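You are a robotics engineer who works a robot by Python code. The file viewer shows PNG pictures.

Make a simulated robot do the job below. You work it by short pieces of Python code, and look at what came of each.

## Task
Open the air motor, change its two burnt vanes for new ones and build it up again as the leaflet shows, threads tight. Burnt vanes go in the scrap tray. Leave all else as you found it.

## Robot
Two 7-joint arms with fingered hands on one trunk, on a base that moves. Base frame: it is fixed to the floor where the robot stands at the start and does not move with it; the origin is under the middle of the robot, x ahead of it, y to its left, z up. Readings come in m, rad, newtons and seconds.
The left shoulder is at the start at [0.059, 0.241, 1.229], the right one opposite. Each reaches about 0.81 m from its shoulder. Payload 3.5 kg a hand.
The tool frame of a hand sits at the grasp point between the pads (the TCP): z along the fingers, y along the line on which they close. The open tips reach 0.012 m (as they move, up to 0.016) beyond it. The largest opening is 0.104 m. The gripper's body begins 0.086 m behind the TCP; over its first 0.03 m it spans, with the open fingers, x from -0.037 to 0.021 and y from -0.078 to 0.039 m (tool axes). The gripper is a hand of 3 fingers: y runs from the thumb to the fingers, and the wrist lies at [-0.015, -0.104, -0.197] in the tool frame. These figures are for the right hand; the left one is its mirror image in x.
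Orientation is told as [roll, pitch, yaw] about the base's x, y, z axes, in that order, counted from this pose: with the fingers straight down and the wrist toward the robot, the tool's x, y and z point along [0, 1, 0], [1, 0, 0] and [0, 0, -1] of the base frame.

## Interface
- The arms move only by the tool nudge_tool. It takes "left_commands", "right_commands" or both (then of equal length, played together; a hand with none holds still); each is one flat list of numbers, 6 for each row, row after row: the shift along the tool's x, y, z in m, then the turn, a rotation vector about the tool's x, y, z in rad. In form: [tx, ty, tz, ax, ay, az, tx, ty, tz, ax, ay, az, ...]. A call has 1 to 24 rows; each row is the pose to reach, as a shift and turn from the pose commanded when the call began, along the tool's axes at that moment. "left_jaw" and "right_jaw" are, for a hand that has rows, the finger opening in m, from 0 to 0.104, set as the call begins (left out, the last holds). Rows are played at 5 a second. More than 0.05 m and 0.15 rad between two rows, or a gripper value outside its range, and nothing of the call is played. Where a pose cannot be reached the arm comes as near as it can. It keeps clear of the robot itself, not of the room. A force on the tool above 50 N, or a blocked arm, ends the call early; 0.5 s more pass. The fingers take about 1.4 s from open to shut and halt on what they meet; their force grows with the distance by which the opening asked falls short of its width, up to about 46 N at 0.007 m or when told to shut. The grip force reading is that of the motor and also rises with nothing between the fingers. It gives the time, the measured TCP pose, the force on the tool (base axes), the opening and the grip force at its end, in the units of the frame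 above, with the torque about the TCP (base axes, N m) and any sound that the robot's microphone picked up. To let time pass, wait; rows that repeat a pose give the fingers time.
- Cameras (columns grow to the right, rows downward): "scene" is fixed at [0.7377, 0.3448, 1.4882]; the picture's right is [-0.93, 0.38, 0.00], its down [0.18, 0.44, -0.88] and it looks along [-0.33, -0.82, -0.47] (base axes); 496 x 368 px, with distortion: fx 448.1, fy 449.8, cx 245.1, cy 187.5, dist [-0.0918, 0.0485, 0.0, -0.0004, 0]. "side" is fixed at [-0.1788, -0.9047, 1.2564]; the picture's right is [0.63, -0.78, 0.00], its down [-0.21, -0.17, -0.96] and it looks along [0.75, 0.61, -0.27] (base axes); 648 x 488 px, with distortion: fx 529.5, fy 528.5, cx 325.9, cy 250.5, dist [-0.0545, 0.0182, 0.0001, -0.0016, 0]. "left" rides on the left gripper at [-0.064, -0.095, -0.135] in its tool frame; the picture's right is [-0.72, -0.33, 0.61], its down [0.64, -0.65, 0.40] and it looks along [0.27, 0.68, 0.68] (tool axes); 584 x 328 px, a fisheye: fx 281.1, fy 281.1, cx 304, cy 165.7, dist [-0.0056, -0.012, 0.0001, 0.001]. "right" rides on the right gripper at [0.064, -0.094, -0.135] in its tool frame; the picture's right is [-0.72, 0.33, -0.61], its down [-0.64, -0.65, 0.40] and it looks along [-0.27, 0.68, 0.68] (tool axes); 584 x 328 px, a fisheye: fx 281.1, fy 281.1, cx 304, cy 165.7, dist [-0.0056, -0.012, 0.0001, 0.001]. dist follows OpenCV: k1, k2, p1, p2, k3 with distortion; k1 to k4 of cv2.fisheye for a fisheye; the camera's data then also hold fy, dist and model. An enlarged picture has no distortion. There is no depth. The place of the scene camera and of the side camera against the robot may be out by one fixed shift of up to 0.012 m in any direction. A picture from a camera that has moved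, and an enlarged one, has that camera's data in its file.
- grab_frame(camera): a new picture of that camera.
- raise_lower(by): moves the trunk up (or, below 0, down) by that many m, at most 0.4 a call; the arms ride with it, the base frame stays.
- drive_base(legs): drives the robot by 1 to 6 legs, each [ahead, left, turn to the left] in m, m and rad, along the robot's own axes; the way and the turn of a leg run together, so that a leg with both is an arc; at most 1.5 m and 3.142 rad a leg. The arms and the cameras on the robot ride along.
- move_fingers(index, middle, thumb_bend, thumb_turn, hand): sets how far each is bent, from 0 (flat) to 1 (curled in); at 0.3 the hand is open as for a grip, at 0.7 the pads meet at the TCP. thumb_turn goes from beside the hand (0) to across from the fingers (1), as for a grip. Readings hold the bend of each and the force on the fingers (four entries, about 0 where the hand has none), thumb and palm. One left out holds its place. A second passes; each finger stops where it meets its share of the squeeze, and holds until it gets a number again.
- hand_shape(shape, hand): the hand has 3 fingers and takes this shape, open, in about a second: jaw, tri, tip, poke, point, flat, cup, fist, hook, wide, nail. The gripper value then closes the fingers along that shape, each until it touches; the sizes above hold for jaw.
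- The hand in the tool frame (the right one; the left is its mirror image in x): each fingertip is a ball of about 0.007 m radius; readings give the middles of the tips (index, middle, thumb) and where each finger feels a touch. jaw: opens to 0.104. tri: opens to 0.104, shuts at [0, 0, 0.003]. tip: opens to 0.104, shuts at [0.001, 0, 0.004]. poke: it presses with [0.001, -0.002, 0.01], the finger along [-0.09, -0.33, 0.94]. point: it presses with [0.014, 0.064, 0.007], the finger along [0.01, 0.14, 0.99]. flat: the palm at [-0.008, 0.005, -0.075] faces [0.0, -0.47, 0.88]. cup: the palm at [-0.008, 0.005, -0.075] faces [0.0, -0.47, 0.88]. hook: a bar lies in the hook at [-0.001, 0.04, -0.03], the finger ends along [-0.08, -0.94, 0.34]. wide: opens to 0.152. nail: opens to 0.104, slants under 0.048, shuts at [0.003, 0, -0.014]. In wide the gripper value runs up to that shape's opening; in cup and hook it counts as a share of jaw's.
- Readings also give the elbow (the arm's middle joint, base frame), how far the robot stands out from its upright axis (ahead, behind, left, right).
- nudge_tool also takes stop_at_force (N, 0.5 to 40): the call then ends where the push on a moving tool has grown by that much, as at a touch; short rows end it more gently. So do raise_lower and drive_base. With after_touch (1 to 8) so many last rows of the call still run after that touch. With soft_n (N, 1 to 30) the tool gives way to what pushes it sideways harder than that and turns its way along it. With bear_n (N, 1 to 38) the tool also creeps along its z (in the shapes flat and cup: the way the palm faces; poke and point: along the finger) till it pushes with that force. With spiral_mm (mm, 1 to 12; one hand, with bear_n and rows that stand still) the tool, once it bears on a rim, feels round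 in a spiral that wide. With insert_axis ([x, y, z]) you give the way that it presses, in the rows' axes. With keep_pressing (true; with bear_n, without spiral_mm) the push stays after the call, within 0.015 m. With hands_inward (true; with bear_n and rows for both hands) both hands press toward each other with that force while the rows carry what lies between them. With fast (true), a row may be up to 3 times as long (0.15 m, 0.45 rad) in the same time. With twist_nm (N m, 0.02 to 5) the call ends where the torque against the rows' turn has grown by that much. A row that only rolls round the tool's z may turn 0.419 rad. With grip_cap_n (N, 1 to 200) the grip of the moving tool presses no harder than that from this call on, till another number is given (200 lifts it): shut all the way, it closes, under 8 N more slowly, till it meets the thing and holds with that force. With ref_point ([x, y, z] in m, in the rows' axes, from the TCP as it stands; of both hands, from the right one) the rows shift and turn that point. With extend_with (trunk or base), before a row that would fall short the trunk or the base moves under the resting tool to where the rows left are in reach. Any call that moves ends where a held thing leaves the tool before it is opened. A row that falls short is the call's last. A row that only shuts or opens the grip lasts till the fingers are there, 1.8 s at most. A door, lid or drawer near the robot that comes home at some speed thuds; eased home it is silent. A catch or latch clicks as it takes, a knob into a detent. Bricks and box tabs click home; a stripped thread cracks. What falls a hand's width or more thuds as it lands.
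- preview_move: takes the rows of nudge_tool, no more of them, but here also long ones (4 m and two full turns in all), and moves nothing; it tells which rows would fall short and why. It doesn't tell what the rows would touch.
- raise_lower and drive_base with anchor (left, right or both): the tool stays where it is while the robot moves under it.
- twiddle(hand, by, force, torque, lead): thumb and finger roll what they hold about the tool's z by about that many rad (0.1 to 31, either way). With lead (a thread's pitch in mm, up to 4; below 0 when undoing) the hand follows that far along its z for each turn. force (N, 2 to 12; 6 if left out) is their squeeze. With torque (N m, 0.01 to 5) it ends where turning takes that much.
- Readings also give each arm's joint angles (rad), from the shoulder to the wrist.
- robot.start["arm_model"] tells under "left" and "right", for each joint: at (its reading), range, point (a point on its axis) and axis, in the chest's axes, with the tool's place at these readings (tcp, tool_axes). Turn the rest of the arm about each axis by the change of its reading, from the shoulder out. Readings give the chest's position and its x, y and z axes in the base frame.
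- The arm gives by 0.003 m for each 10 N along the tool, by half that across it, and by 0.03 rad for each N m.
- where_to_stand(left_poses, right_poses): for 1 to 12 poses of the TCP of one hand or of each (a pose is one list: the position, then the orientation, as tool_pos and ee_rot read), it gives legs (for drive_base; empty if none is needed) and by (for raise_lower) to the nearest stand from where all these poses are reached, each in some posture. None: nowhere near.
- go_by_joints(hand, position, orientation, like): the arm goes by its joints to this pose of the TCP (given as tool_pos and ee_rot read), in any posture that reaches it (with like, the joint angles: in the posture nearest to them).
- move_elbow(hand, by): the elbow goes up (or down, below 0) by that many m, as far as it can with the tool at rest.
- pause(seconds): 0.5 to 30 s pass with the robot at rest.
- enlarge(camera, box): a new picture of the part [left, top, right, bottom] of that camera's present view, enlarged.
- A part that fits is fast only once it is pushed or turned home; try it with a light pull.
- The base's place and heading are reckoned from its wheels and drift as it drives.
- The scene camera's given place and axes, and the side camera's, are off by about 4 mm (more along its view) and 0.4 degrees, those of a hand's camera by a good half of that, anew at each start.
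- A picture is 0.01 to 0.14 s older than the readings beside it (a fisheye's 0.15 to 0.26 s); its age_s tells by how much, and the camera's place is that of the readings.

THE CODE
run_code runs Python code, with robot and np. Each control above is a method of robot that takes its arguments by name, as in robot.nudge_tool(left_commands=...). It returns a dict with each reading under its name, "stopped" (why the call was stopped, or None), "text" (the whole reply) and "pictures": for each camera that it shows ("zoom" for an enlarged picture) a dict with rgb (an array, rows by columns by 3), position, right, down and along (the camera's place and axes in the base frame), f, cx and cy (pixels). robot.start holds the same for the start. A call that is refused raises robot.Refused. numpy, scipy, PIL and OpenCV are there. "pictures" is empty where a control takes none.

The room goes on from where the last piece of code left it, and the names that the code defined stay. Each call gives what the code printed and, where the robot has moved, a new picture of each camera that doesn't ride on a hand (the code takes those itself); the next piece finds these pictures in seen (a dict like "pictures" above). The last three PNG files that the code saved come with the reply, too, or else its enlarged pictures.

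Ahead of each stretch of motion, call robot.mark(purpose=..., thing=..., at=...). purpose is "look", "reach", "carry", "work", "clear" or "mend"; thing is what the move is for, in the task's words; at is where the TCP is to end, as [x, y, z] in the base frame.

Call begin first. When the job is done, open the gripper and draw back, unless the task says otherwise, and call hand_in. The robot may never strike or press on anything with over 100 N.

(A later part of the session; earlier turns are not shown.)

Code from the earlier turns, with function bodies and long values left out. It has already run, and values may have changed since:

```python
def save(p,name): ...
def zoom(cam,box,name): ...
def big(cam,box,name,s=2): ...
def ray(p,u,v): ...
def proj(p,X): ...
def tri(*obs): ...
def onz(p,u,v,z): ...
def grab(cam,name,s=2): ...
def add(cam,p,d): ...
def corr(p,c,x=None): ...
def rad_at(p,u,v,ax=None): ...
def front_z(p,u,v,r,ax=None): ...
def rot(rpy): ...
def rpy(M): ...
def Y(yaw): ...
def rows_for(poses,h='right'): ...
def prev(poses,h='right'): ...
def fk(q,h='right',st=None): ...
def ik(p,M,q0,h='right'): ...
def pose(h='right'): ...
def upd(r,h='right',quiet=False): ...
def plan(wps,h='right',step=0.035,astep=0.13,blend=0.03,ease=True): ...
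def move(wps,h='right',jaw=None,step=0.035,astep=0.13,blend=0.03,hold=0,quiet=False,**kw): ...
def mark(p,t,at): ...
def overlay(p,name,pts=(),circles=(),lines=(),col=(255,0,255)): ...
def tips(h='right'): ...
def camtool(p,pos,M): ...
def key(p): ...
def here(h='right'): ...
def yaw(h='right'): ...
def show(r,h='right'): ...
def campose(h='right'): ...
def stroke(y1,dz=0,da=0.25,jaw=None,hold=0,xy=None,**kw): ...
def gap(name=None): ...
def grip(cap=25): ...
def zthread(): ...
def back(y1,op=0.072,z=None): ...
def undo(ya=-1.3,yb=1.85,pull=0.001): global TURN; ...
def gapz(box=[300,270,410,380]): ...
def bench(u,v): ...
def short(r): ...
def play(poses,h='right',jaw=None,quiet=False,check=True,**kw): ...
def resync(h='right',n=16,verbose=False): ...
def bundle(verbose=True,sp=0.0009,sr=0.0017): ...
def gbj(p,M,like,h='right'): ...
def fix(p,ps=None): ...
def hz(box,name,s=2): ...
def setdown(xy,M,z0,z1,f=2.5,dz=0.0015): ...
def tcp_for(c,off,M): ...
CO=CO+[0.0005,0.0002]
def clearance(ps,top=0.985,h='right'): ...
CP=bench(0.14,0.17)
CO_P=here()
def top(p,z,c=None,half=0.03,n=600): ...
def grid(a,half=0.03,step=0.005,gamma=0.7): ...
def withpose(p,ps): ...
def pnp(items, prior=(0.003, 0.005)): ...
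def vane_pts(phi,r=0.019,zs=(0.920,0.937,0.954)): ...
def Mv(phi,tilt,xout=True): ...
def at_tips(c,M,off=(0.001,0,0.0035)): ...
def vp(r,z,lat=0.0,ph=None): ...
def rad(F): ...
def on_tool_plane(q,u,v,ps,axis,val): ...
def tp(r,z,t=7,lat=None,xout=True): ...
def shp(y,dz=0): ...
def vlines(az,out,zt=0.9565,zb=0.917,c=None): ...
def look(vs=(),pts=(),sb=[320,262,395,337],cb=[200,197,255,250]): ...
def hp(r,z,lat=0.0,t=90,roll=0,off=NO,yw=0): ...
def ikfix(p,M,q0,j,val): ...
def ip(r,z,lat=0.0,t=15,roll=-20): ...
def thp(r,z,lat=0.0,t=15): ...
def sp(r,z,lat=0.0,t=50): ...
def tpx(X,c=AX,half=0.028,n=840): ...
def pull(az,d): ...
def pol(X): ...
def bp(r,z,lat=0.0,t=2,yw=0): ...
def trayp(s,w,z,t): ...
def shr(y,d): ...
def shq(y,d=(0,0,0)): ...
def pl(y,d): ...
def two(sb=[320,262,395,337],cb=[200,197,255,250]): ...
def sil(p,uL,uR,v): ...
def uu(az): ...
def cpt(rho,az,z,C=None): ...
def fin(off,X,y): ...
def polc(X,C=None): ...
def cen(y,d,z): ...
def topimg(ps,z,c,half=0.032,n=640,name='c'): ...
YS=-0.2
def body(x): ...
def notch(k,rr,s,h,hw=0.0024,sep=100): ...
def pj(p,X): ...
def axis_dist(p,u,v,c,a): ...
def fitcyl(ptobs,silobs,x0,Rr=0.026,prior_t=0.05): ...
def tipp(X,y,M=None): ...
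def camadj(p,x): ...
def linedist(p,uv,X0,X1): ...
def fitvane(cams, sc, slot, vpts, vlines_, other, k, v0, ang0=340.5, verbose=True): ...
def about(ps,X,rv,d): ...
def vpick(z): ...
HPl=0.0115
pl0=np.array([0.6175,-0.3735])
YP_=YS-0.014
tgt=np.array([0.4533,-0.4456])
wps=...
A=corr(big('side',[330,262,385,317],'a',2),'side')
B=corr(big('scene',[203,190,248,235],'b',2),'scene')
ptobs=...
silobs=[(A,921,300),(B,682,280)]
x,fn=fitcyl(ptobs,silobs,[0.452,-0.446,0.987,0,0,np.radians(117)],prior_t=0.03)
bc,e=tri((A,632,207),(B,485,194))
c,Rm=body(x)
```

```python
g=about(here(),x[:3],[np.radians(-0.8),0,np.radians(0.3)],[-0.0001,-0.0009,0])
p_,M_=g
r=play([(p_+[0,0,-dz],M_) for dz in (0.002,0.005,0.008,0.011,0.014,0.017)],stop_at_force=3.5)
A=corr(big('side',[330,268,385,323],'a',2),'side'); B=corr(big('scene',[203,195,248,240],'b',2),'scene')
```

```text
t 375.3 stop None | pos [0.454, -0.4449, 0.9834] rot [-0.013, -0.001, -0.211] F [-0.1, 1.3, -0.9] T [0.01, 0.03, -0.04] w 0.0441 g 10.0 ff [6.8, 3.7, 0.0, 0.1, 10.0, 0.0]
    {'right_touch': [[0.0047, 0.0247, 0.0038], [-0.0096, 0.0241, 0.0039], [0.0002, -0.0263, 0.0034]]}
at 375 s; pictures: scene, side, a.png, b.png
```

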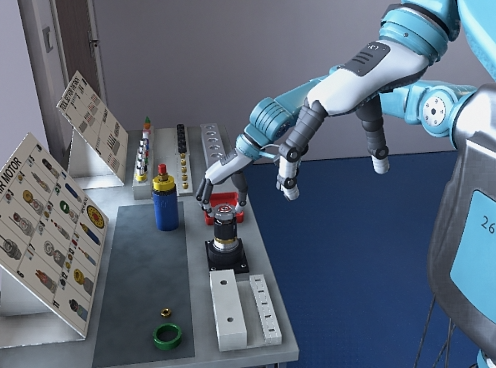

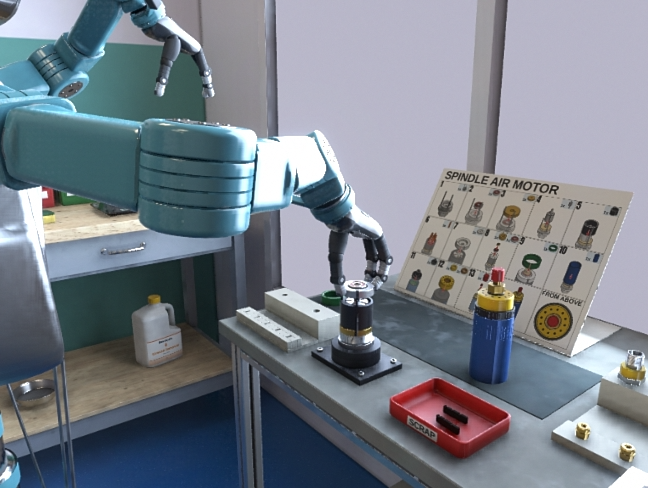

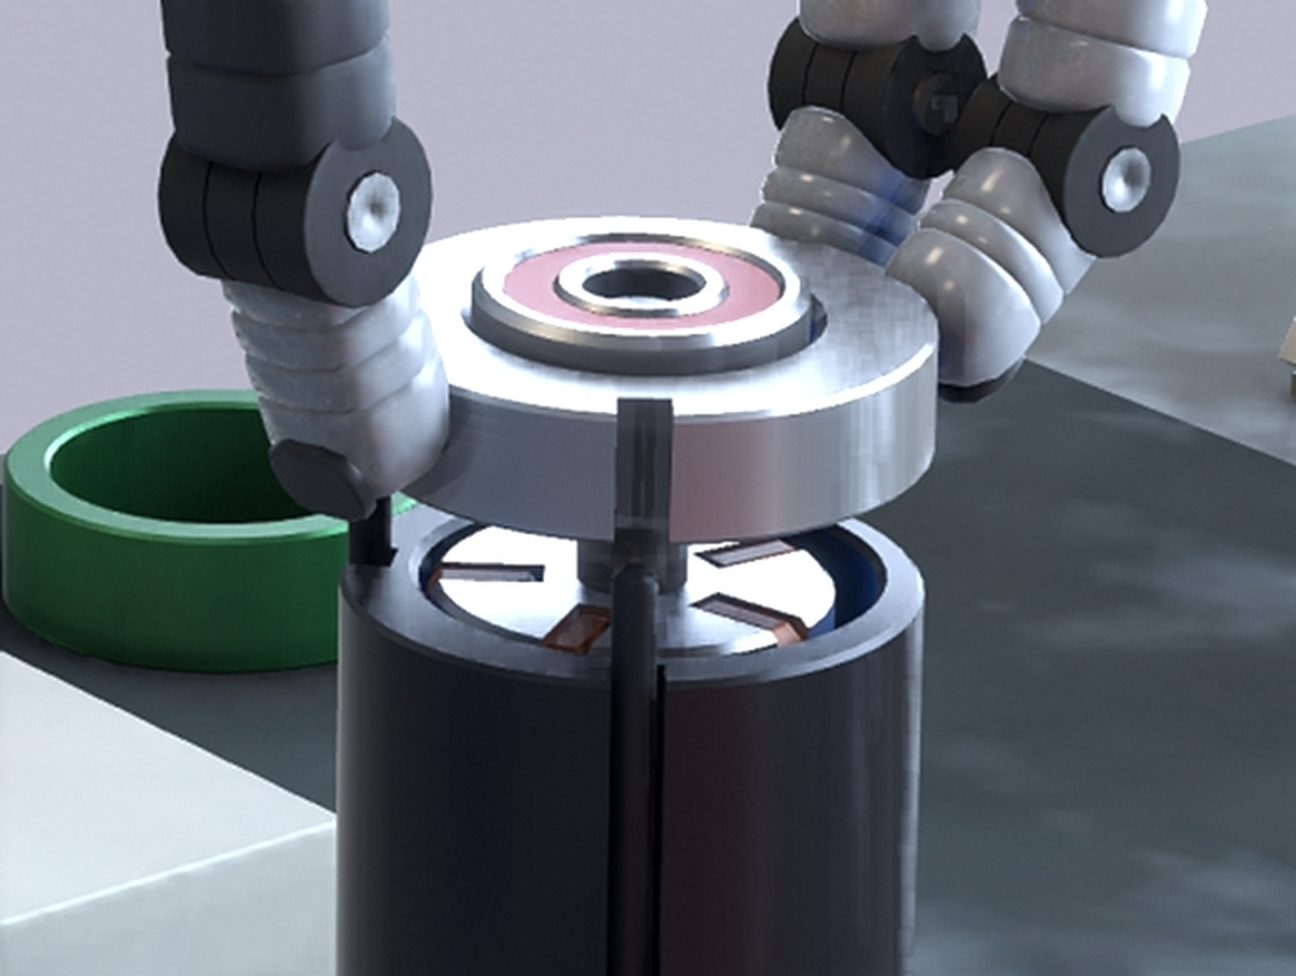

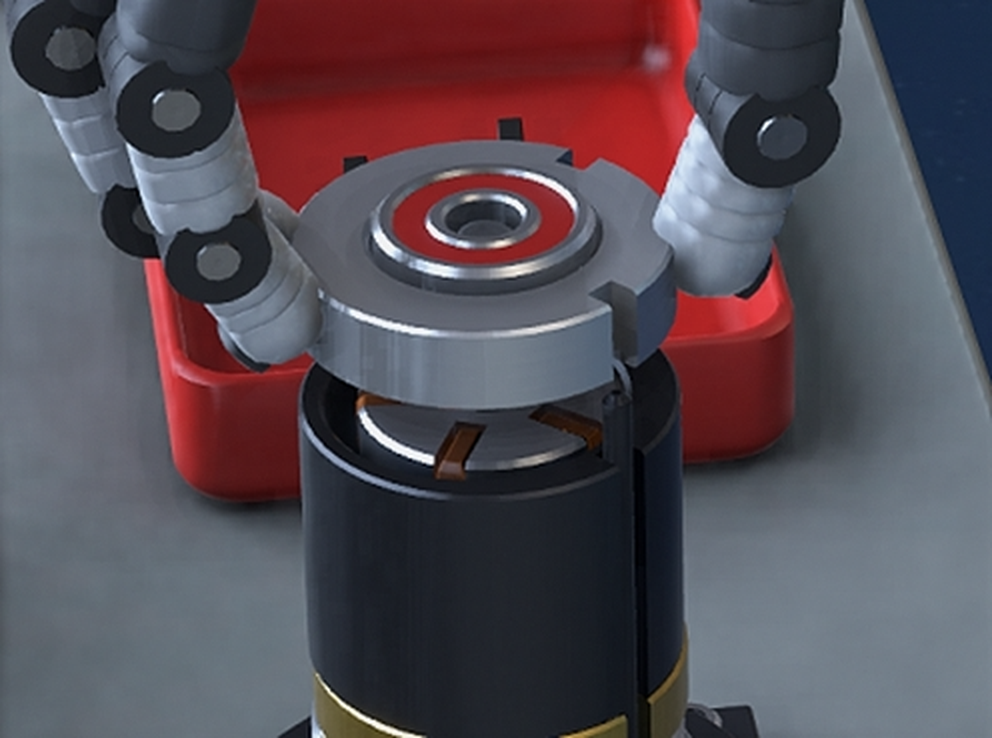

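```python
ptobs=[(A,(617,399),notch(1,0.0215,-1,HPl),11),(A,(672,399),notch(1,0.0215,1,HPl),11),(A,(612,542),notch(1,0.026,-1,0),11),(A,(668,542),notch(1,0.026,1,0),11),
 (B,(587,293),notch(0,0.0215,-1,HPl),7.3),(B,(610,280),notch(0,0.0215,1,HPl),7.3),(B,(613,381),notch(0,0.026,-1,0),7.3),(B,(638,366),notch(0,0.026,1,0),7.3),
 (B,(555,159),notch(1,0.0215,1,HPl),7.3),(B,(582,169),notch(1,0.0215,-1,HPl),7.3)]
silobs=[(A,936,380),(B,676,300)]
x,fn=fitcyl(ptobs,silobs,[0.452,-0.446,0.971,0,0,np.radians(117)],prior_t=0.03)
c,Rm=body(x)
n0=c+Rm@notch(0,0.0238,0,0); n1=c+Rm@notch(1,0.0238,0,0); print(n0.round(4),n1.round(4))
pins=np.array([[0.4409,-0.426],[0.4327,-0.461]])
dd=(pins[0]-n0[:2]+pins[1]-n1[:2])/2; a1=np.arctan2(*(pins[1]-pins[0])[::-1])-np.arctan2(*(n1-n0)[:2][::-1]); print(dd,np.degrees(a1))
```

```text
centre [ 0.4517 -0.4477  0.9706] tilt deg [0.85 0.35] theta 116.08 rms mm 0.126
[ 0.4413 -0.4264  0.9709] [ 0.4325 -0.4617  0.9705]
[-0.0001  0.0006] 0.7375401443651839
at 375 s; pictures: none, as the robot has not moved
```

```python
g=about(here(),x[:3],[np.radians(-0.4),np.radians(-0.2),np.radians(0.6)],[-0.0001,0.0006,0])
p_,M_=g
r=play([(p_+[0,0,-dz],M_) for dz in (0.0015,0.004,0.0065,0.009,0.0115,0.0135,0.015,0.0165)],stop_at_force=5)
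A=corr(big('side',[330,272,385,327],'a',2),'side'); B=corr(big('scene',[203,197,248,242],'b',2),'scene')
```

```text
t 377.6 stop stopped in row 8 (right hand): the force on the tool changed by as much as was asked; the commanded pose now lies on the row's line, as far along as the tool got | pos [0.4543, -0.4452, 0.9708] rot [-0.024, -0.008, -0.197] F [0.7, 0.0, 2.1] T [-0.05, 0.01, -0.05] w 0.0405 g 9.8 ff [5.6, 4.1, 0.1, 0.0, 9.6, 0.0]
    {'right_touch': [[0.005, 0.0227, 0.0045], [-0.01, 0.0241, 0.0043], [0.0003, -0.026, 0.0032]], 'stopped in row 8 (right hand)': "the force on the tool changed by as much as was asked; the commanded pose now lies on the row's line, as far along as the tool got"}
   cmd (array([ 0.453 , -0.4451,  0.9692]), array([-0.0196, -0.0063, -0.1968]))
at 378 s; pictures: scene, side, a.png, b.png
```

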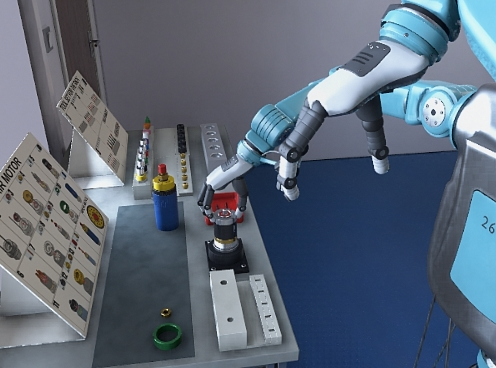

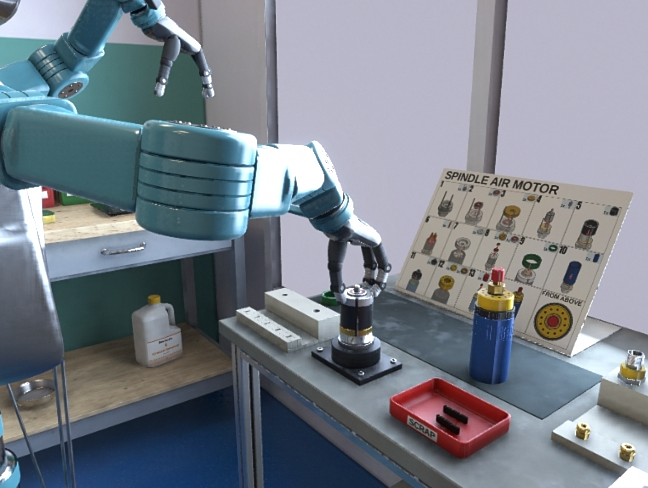

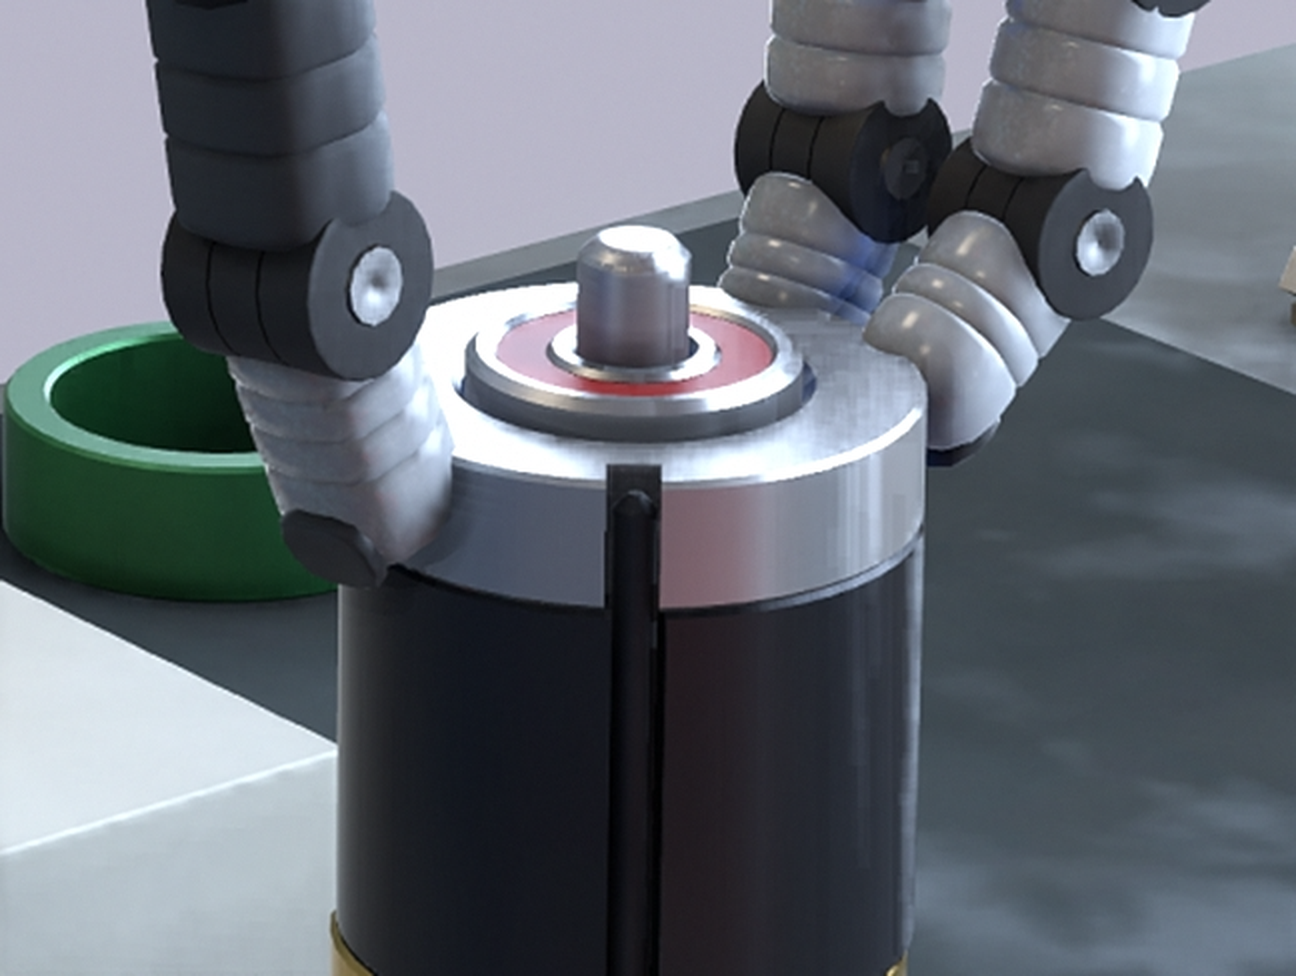

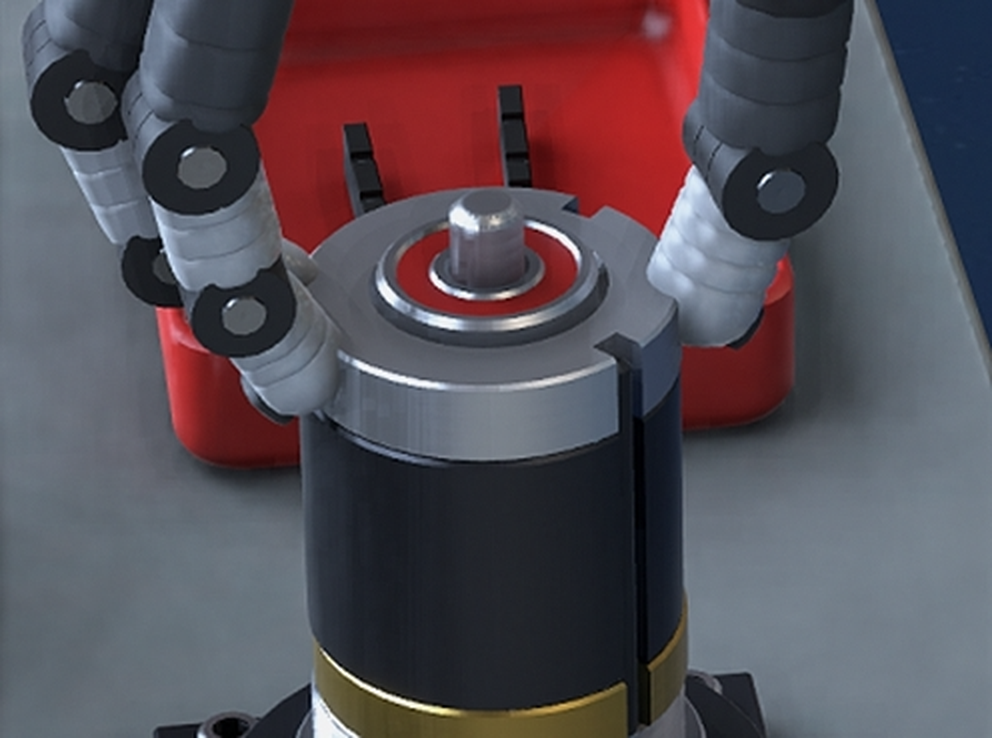

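```python
print('bearing top',tri((A,635,348),(B,487,270)),'shaft',tri((A,636,238),(B,486,203)))
mark('clear','rear end plate',[0.46,-0.44,1.008])
r=play([here()]*2,jaw=0.064)
p_,M_=here()
co=CO_P[0].copy(); print(CO_P[0],CP,CO)
r=move([([p_[0],p_[1],1.006],Y(YS))],blend=0.01) if False else None
mark('reach','brass collar',list(co))
wps=[([p_[0],p_[1],1.010],Y(YS)),([0.52,-0.40,1.008],Y(YS)),([co[0]-0.008,co[1]-0.006,0.935],Y(YS)),([co[0],co[1],0.90],Y(YS))]
r=move(wps,blend=0.012)
A=corr(big('side',[335,272,385,322],'a',2),'side'); B=corr(big('scene',[135,270,195,330],'b',2),'scene')
Hc=corr(hz([220,130,360,270],'c',2),'right')
```

```text
bearing top (array([ 0.4518, -0.4469,  0.9719]), [0.0002, 0.0002]) shaft (array([ 0.4517, -0.447 ,  0.9823]), [0.0001, 0.0001])
t 379.1 stop None | pos [0.454, -0.4444, 0.9694] rot [-0.021, -0.008, -0.198] F [0.09, -0.01, 0.4] T [-0.01, 0.02, 0.03] w 0.0643 g 0.1 ff [0.1, 0.0, 0.0, 0.1, 0.0, 0.1]
[ 0.6276 -0.3136  0.8647] [ 0.6276 -0.3136] [ 0.4532 -0.4447]
t 382.1 stop None | pos [0.6269, -0.3146, 0.8982] rot [-0.005, 0.002, -0.207] F [0.2, -0.6, -0.2] T [0.04, -0.03, 0.02] w 0.0643 g 0.0 ff [0.0, 0.0, 0.0, 0.0, 0.1, 0.0]
at 382 s; pictures: scene, side, a.png, b.png, c.png
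```

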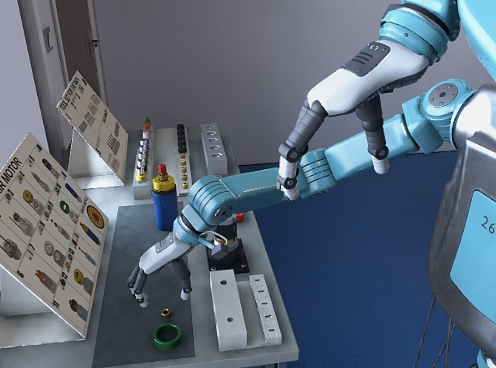

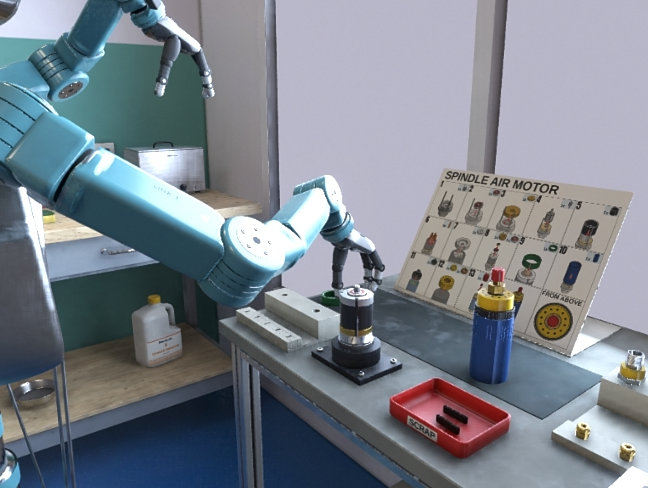

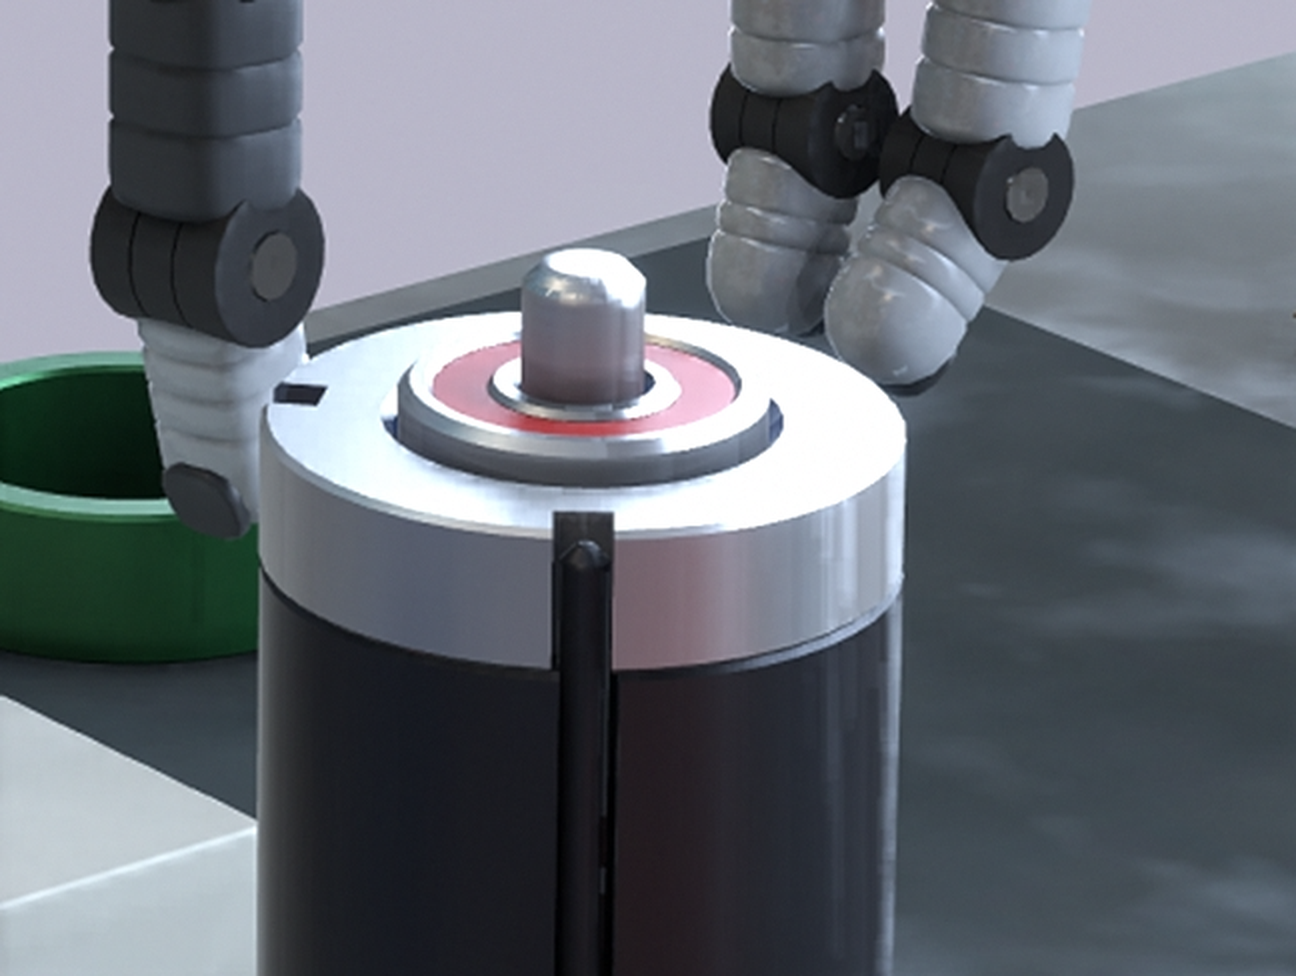

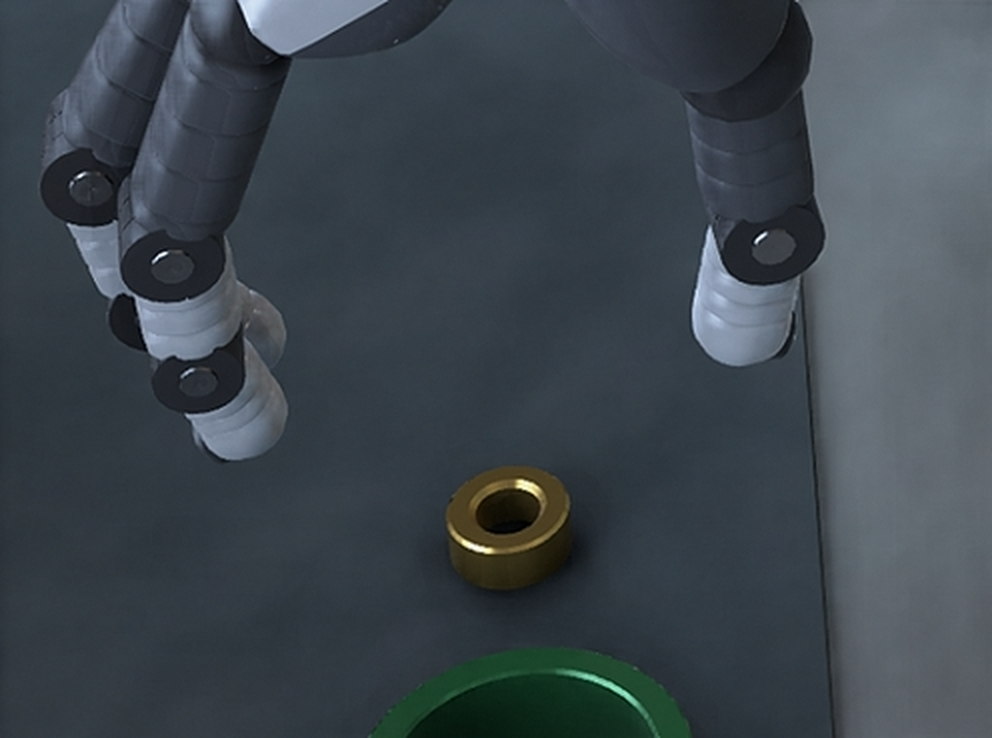

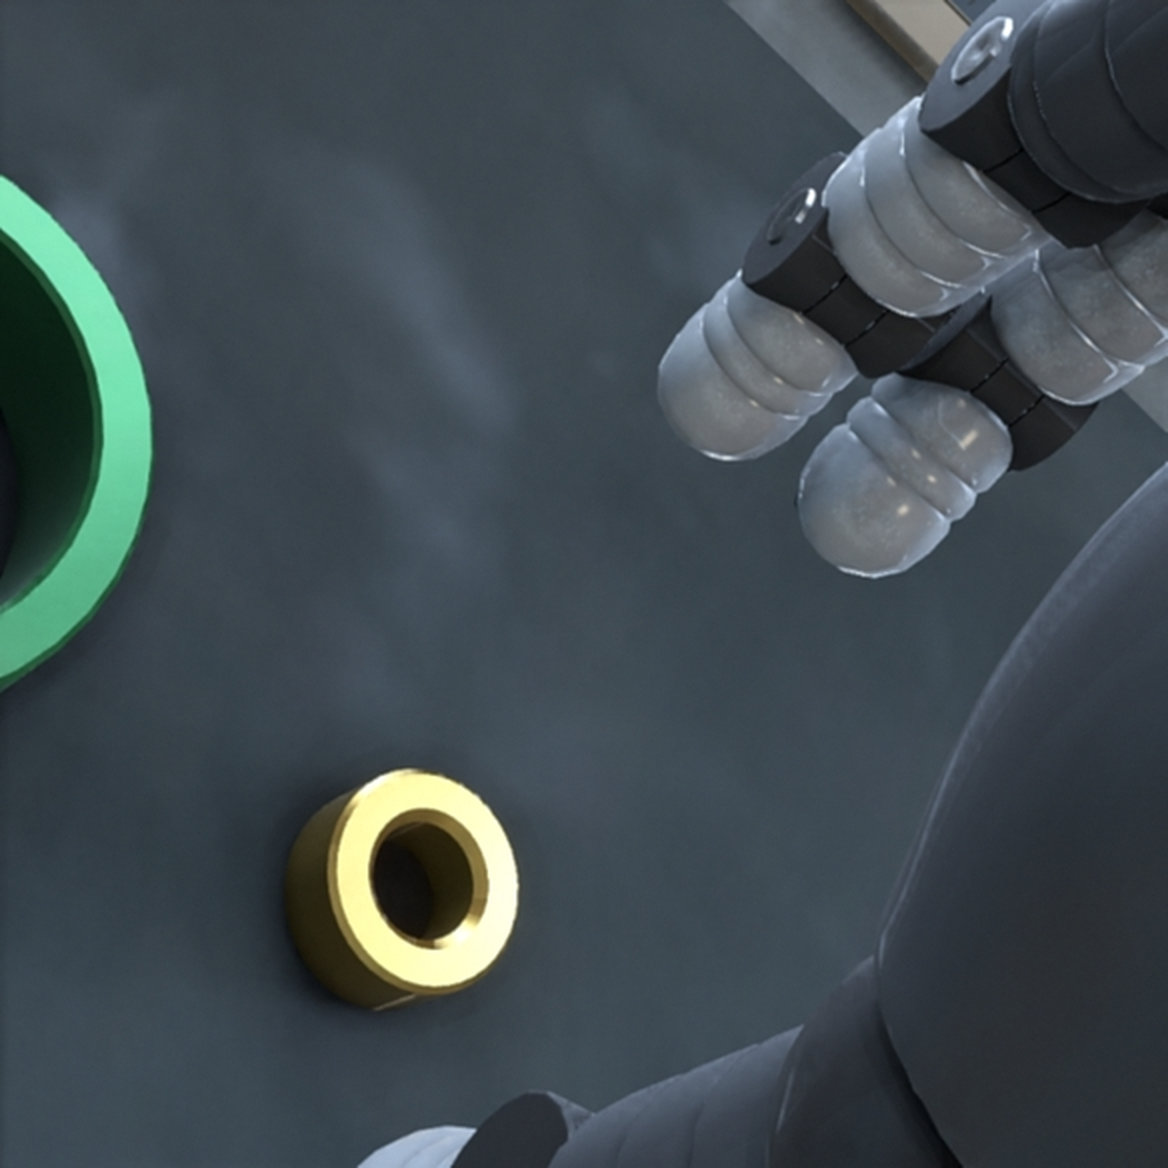

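```python
c1=onz(B,508,507,0.860); c2=onz(Hc,429,879,0.860); print(c1,c2,tri((B,508,507),(Hc,429,879)))
print('shaft',onz(A,586,262,0.9823))
cc=0.5*(c1+c2)
cg=cc-Y(YS)@np.array([-0.0023,-0.0008,0]); print(cg)
r=play([([cg[0],cg[1],z],Y(YS)) for z in (0.888,0.877,0.871,0.8675,0.8652)],jaw=0.032,grip_cap_n=12,stop_at_force=2.5)
print(tips())
B=corr(big('scene',[140,285,190,335],'b',2),'scene')
Hc=corr(hz([250,140,360,250],'c',2),'right')
```

```text
[ 0.6276 -0.3154  0.86  ] [ 0.6291 -0.3172  0.86  ] (array([ 0.6281, -0.3161,  0.8605]), [0.001, 0.001])
shaft [ 0.4519 -0.4469  0.9823]
[ 0.6296 -0.3142  0.86  ]
t 384.2 stop None | pos [0.629, -0.3151, 0.8658] rot [-0.003, 0.002, -0.207] F [0.3, 0.2, 0.8] T [0.0, 0.04, -0.01] w 0.0311 g 0.1 ff [0.0, 0.0, 0.0, 0.1, 0.0, 0.0]
[[ 0.6526 -0.3144  0.8616]
 [ 0.6496 -0.3305  0.8615]
 [ 0.6053 -0.3103  0.8629]]
at 384 s; pictures: scene, side, b.png, c.png
```

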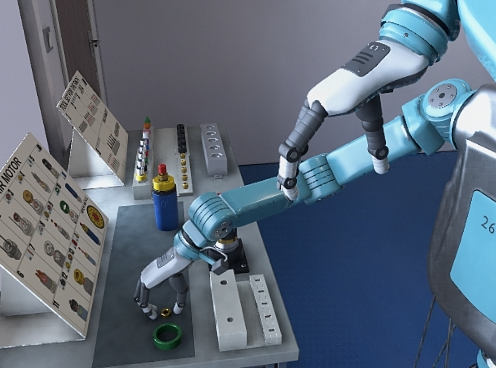

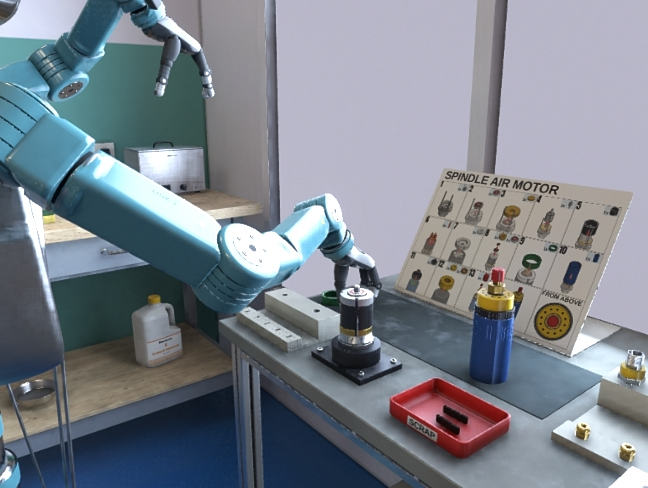

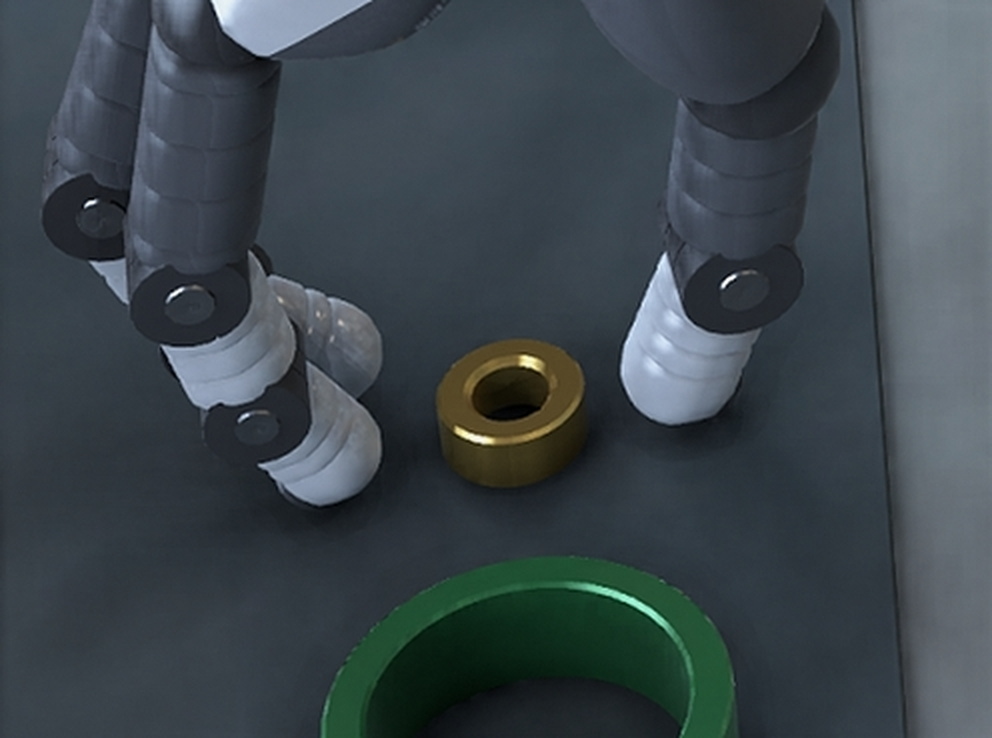

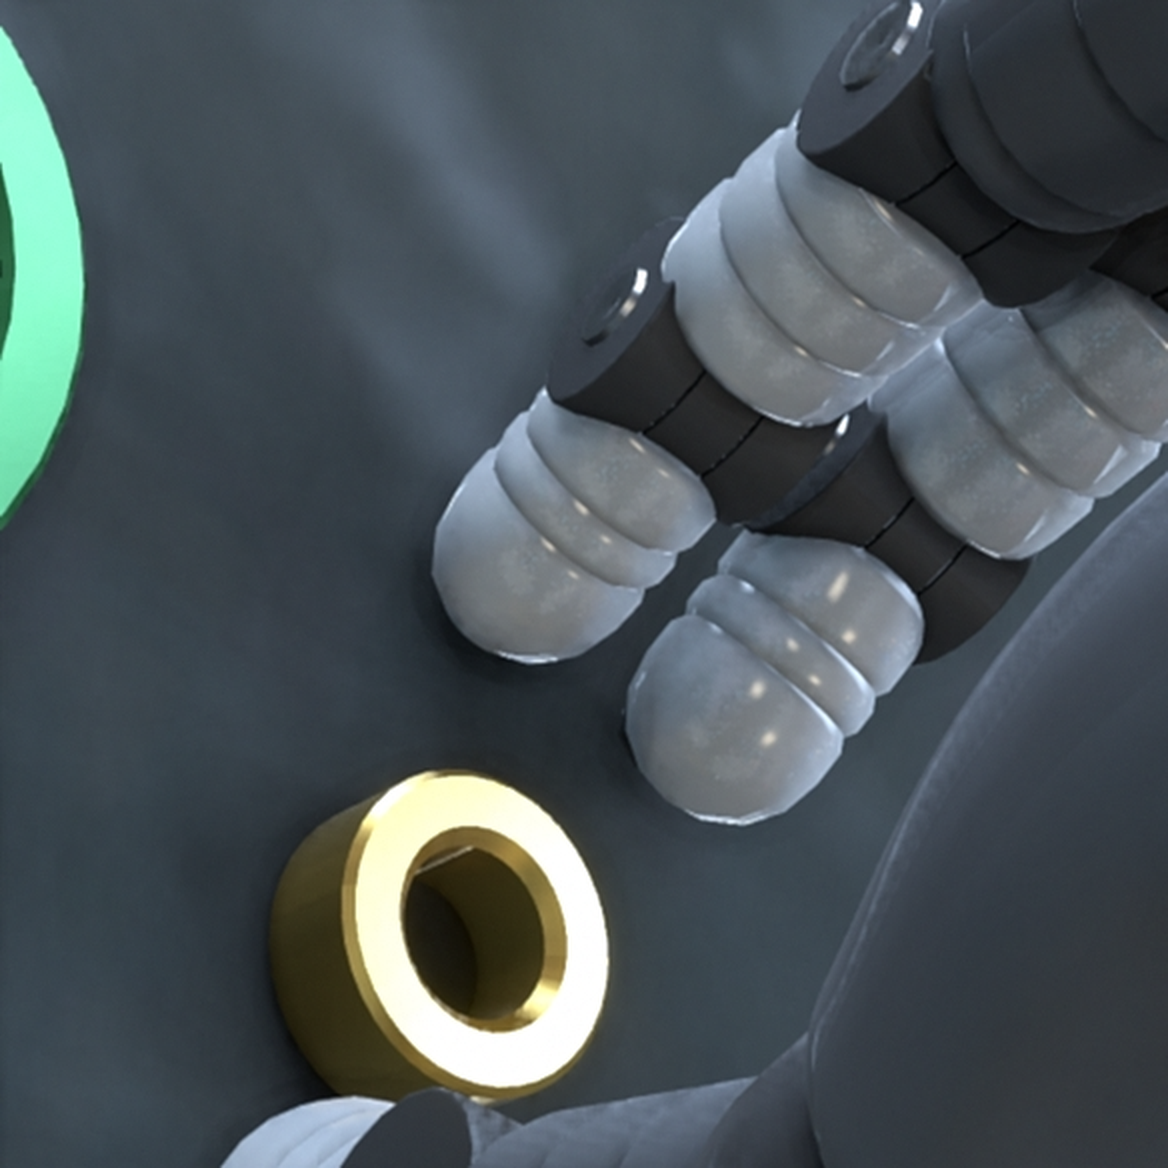

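```python
p_,M_=here()
for nm,uv,zz in (('collar',(484,930),0.0040),('index',(537,560),0.0038),('middle',(733,718),0.0038)):
    X=onz(Hc,uv[0],uv[1],p_[2]-zz); print(nm,((X-p_)@M_*1000).round(1))
for nm,uv in (('collar',(511,385)),('index',(329,453)),('middle',(331,349)),('thumb',(676,371))):
    X=onz(B,uv[0],uv[1],0.860); print(nm,((X-p_)@M_*1000).round(1))
print(((tips()-pose()[0])@pose()[1]*1000).round(1))
```

```text
collar [-1.6 -0.4  4. ]
index [ 5.6 24.4  3.8]
middle [-12.4  24.9   3.8]
collar [-2.2 -1.9  5.2]
index [ 6.  22.8  5.2]
middle [-13.9  22.3   5.2]
thumb [ -0.6 -24.2   5.2]
[[  5.6  23.    4.1]
 [-10.8  23.3   4.3]
 [ -0.2 -24.2   2.9]]
at 384 s; pictures: none, as the robot has not moved
```

```python
p_=p_+M_@np.array([0.0005,-0.0004,0.0010])
r=play([(p_,M_)],stop_at_force=2.5)
r=play([here()]*3,jaw=0,grip_cap_n=10)
B=corr(big('scene',[140,285,190,335],'b',2),'scene')
Hc=corr(hz([250,140,360,250],'c',1),'right')
```

```text
t 384.7 stop None | pos [0.6291, -0.3156, 0.8632] rot [-0.005, 0.002, -0.207] F [-0.6, 0.0, 0.3] T [0.01, -0.04, 0.04] w 0.0311 g 0.1 ff [0.0, 0.0, 0.0, 0.0, 0.0, 0.0]
t 386.4 stop None | pos [0.6291, -0.3154, 0.8635] rot [-0.003, 0.002, -0.207] F [-0.04, 0.12, 0.8] T [0.01, 0.05, -0.02] w 0.0094 g 8.2 ff [5.8, 2.9, 0.0, 0.0, 7.9, 0.0]
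    {'right_touch': [[0.0042, 0.0082, 0.0036], [-0.0072, 0.0078, 0.0037], [-0.0006, -0.0092, 0.0044]]}
at 386 s; pictures: scene, side, b.png, c.png
```

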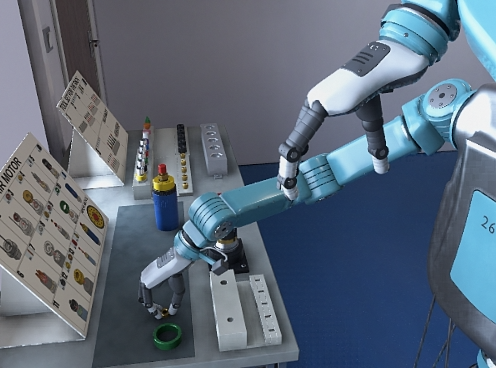

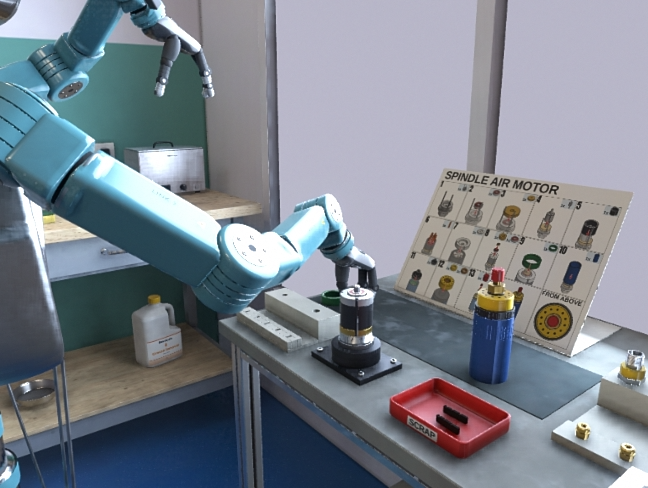

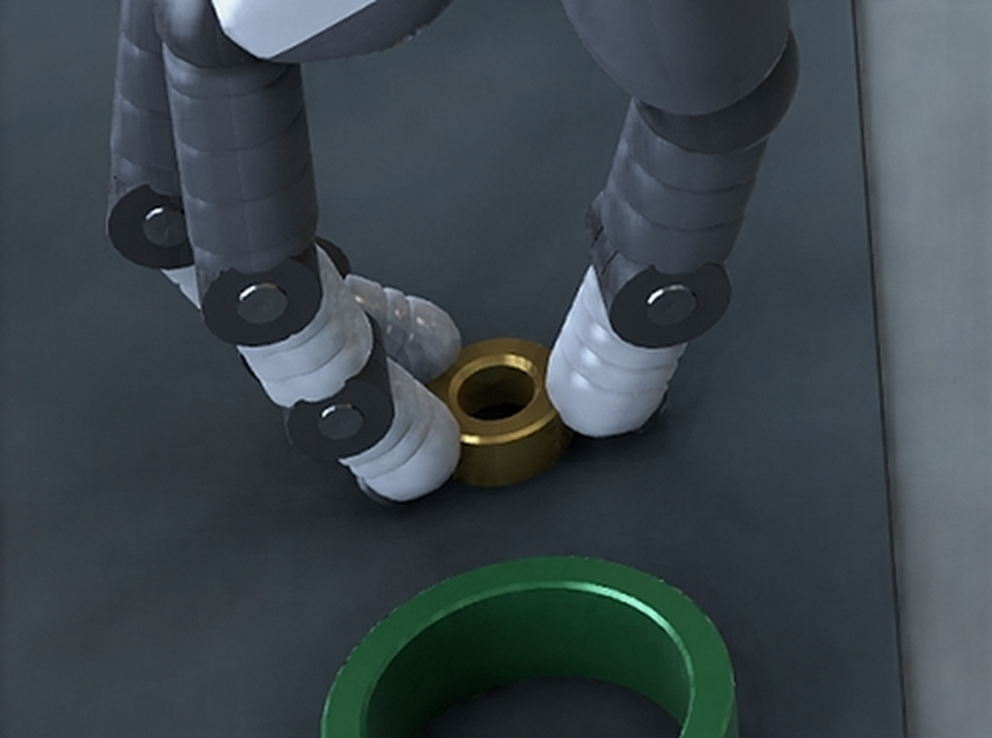

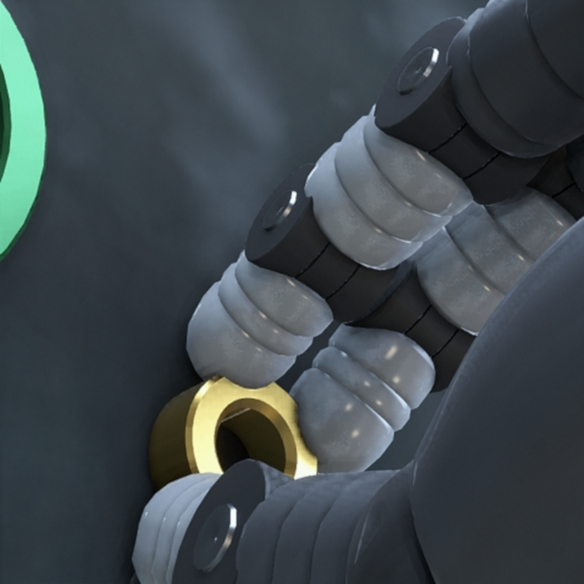

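```python
SHF=np.array([0.4518,-0.4469,0.9823])
tg=SHF-Y(YS)@np.array([-0.0018,0.0,0]); print(tg)
mark('carry','brass collar',[tg[0],tg[1],0.9835])
p_,M_=here()
r=play([(p_+[0,0,dz],M_) for dz in (0.005,0.014)])
ok=r['right_grip_width']>0.006
print(ok)
if ok:
    wps=[(p_+[-0.003,-0.002,0.05],M_),([0.585,-0.35,0.98],Y(YS)),([0.515,-0.40,1.013],Y(YS)),([tg[0],tg[1],1.013],Y(YS)),([tg[0],tg[1],0.9985],Y(YS))]
    r=move(wps,blend=0.014)
A=corr(big('side',[337,264,379,304],'a',2),'side'); B=corr(big('scene',[208,192,242,226],'b',2),'scene')
Hc=corr(hz([250,150,350,250],'c',2),'right')
```

```text
[ 0.4522 -0.4451  0.9823]
t 387.3 stop None | pos [0.6275, -0.3148, 0.8778] rot [-0.005, 0.002, -0.207] F [0.4, -0.4, 0.1] T [0.0, -0.01, -0.03] w 0.0102 g 7.1 ff [3.6, 1.8, 0.1, 0.1, 5.9, 0.1]
    {'right_touch': [[0.0031, 0.0058, 0.0054], [-0.0077, 0.0077, 0.0093], [-0.0029, -0.0103, 0.0099]]}
True
t 388.7 stop stopped in row 6 (right hand): the held thing left the tool; the commanded pose is now the measured one | pos [0.5847, -0.3529, 0.9791] rot [-0.005, -0.002, -0.207] F [0.0, 0.1, 1.0] T [-0.01, 0.05, 0.05] w 0.0 g 5.3 ff [0.1, 0.0, 0.1, 0.1, 0.0, 0.0]
    {'stopped in row 6 (right hand)': 'the held thing left the tool; the commanded pose is now the measured one'}
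   cmd (array([ 0.5825, -0.3526,  0.9795]), array([-0.005 , -0.0052, -0.2076]))
at 389 s; pictures: scene, side, a.png, b.png, c.png
```

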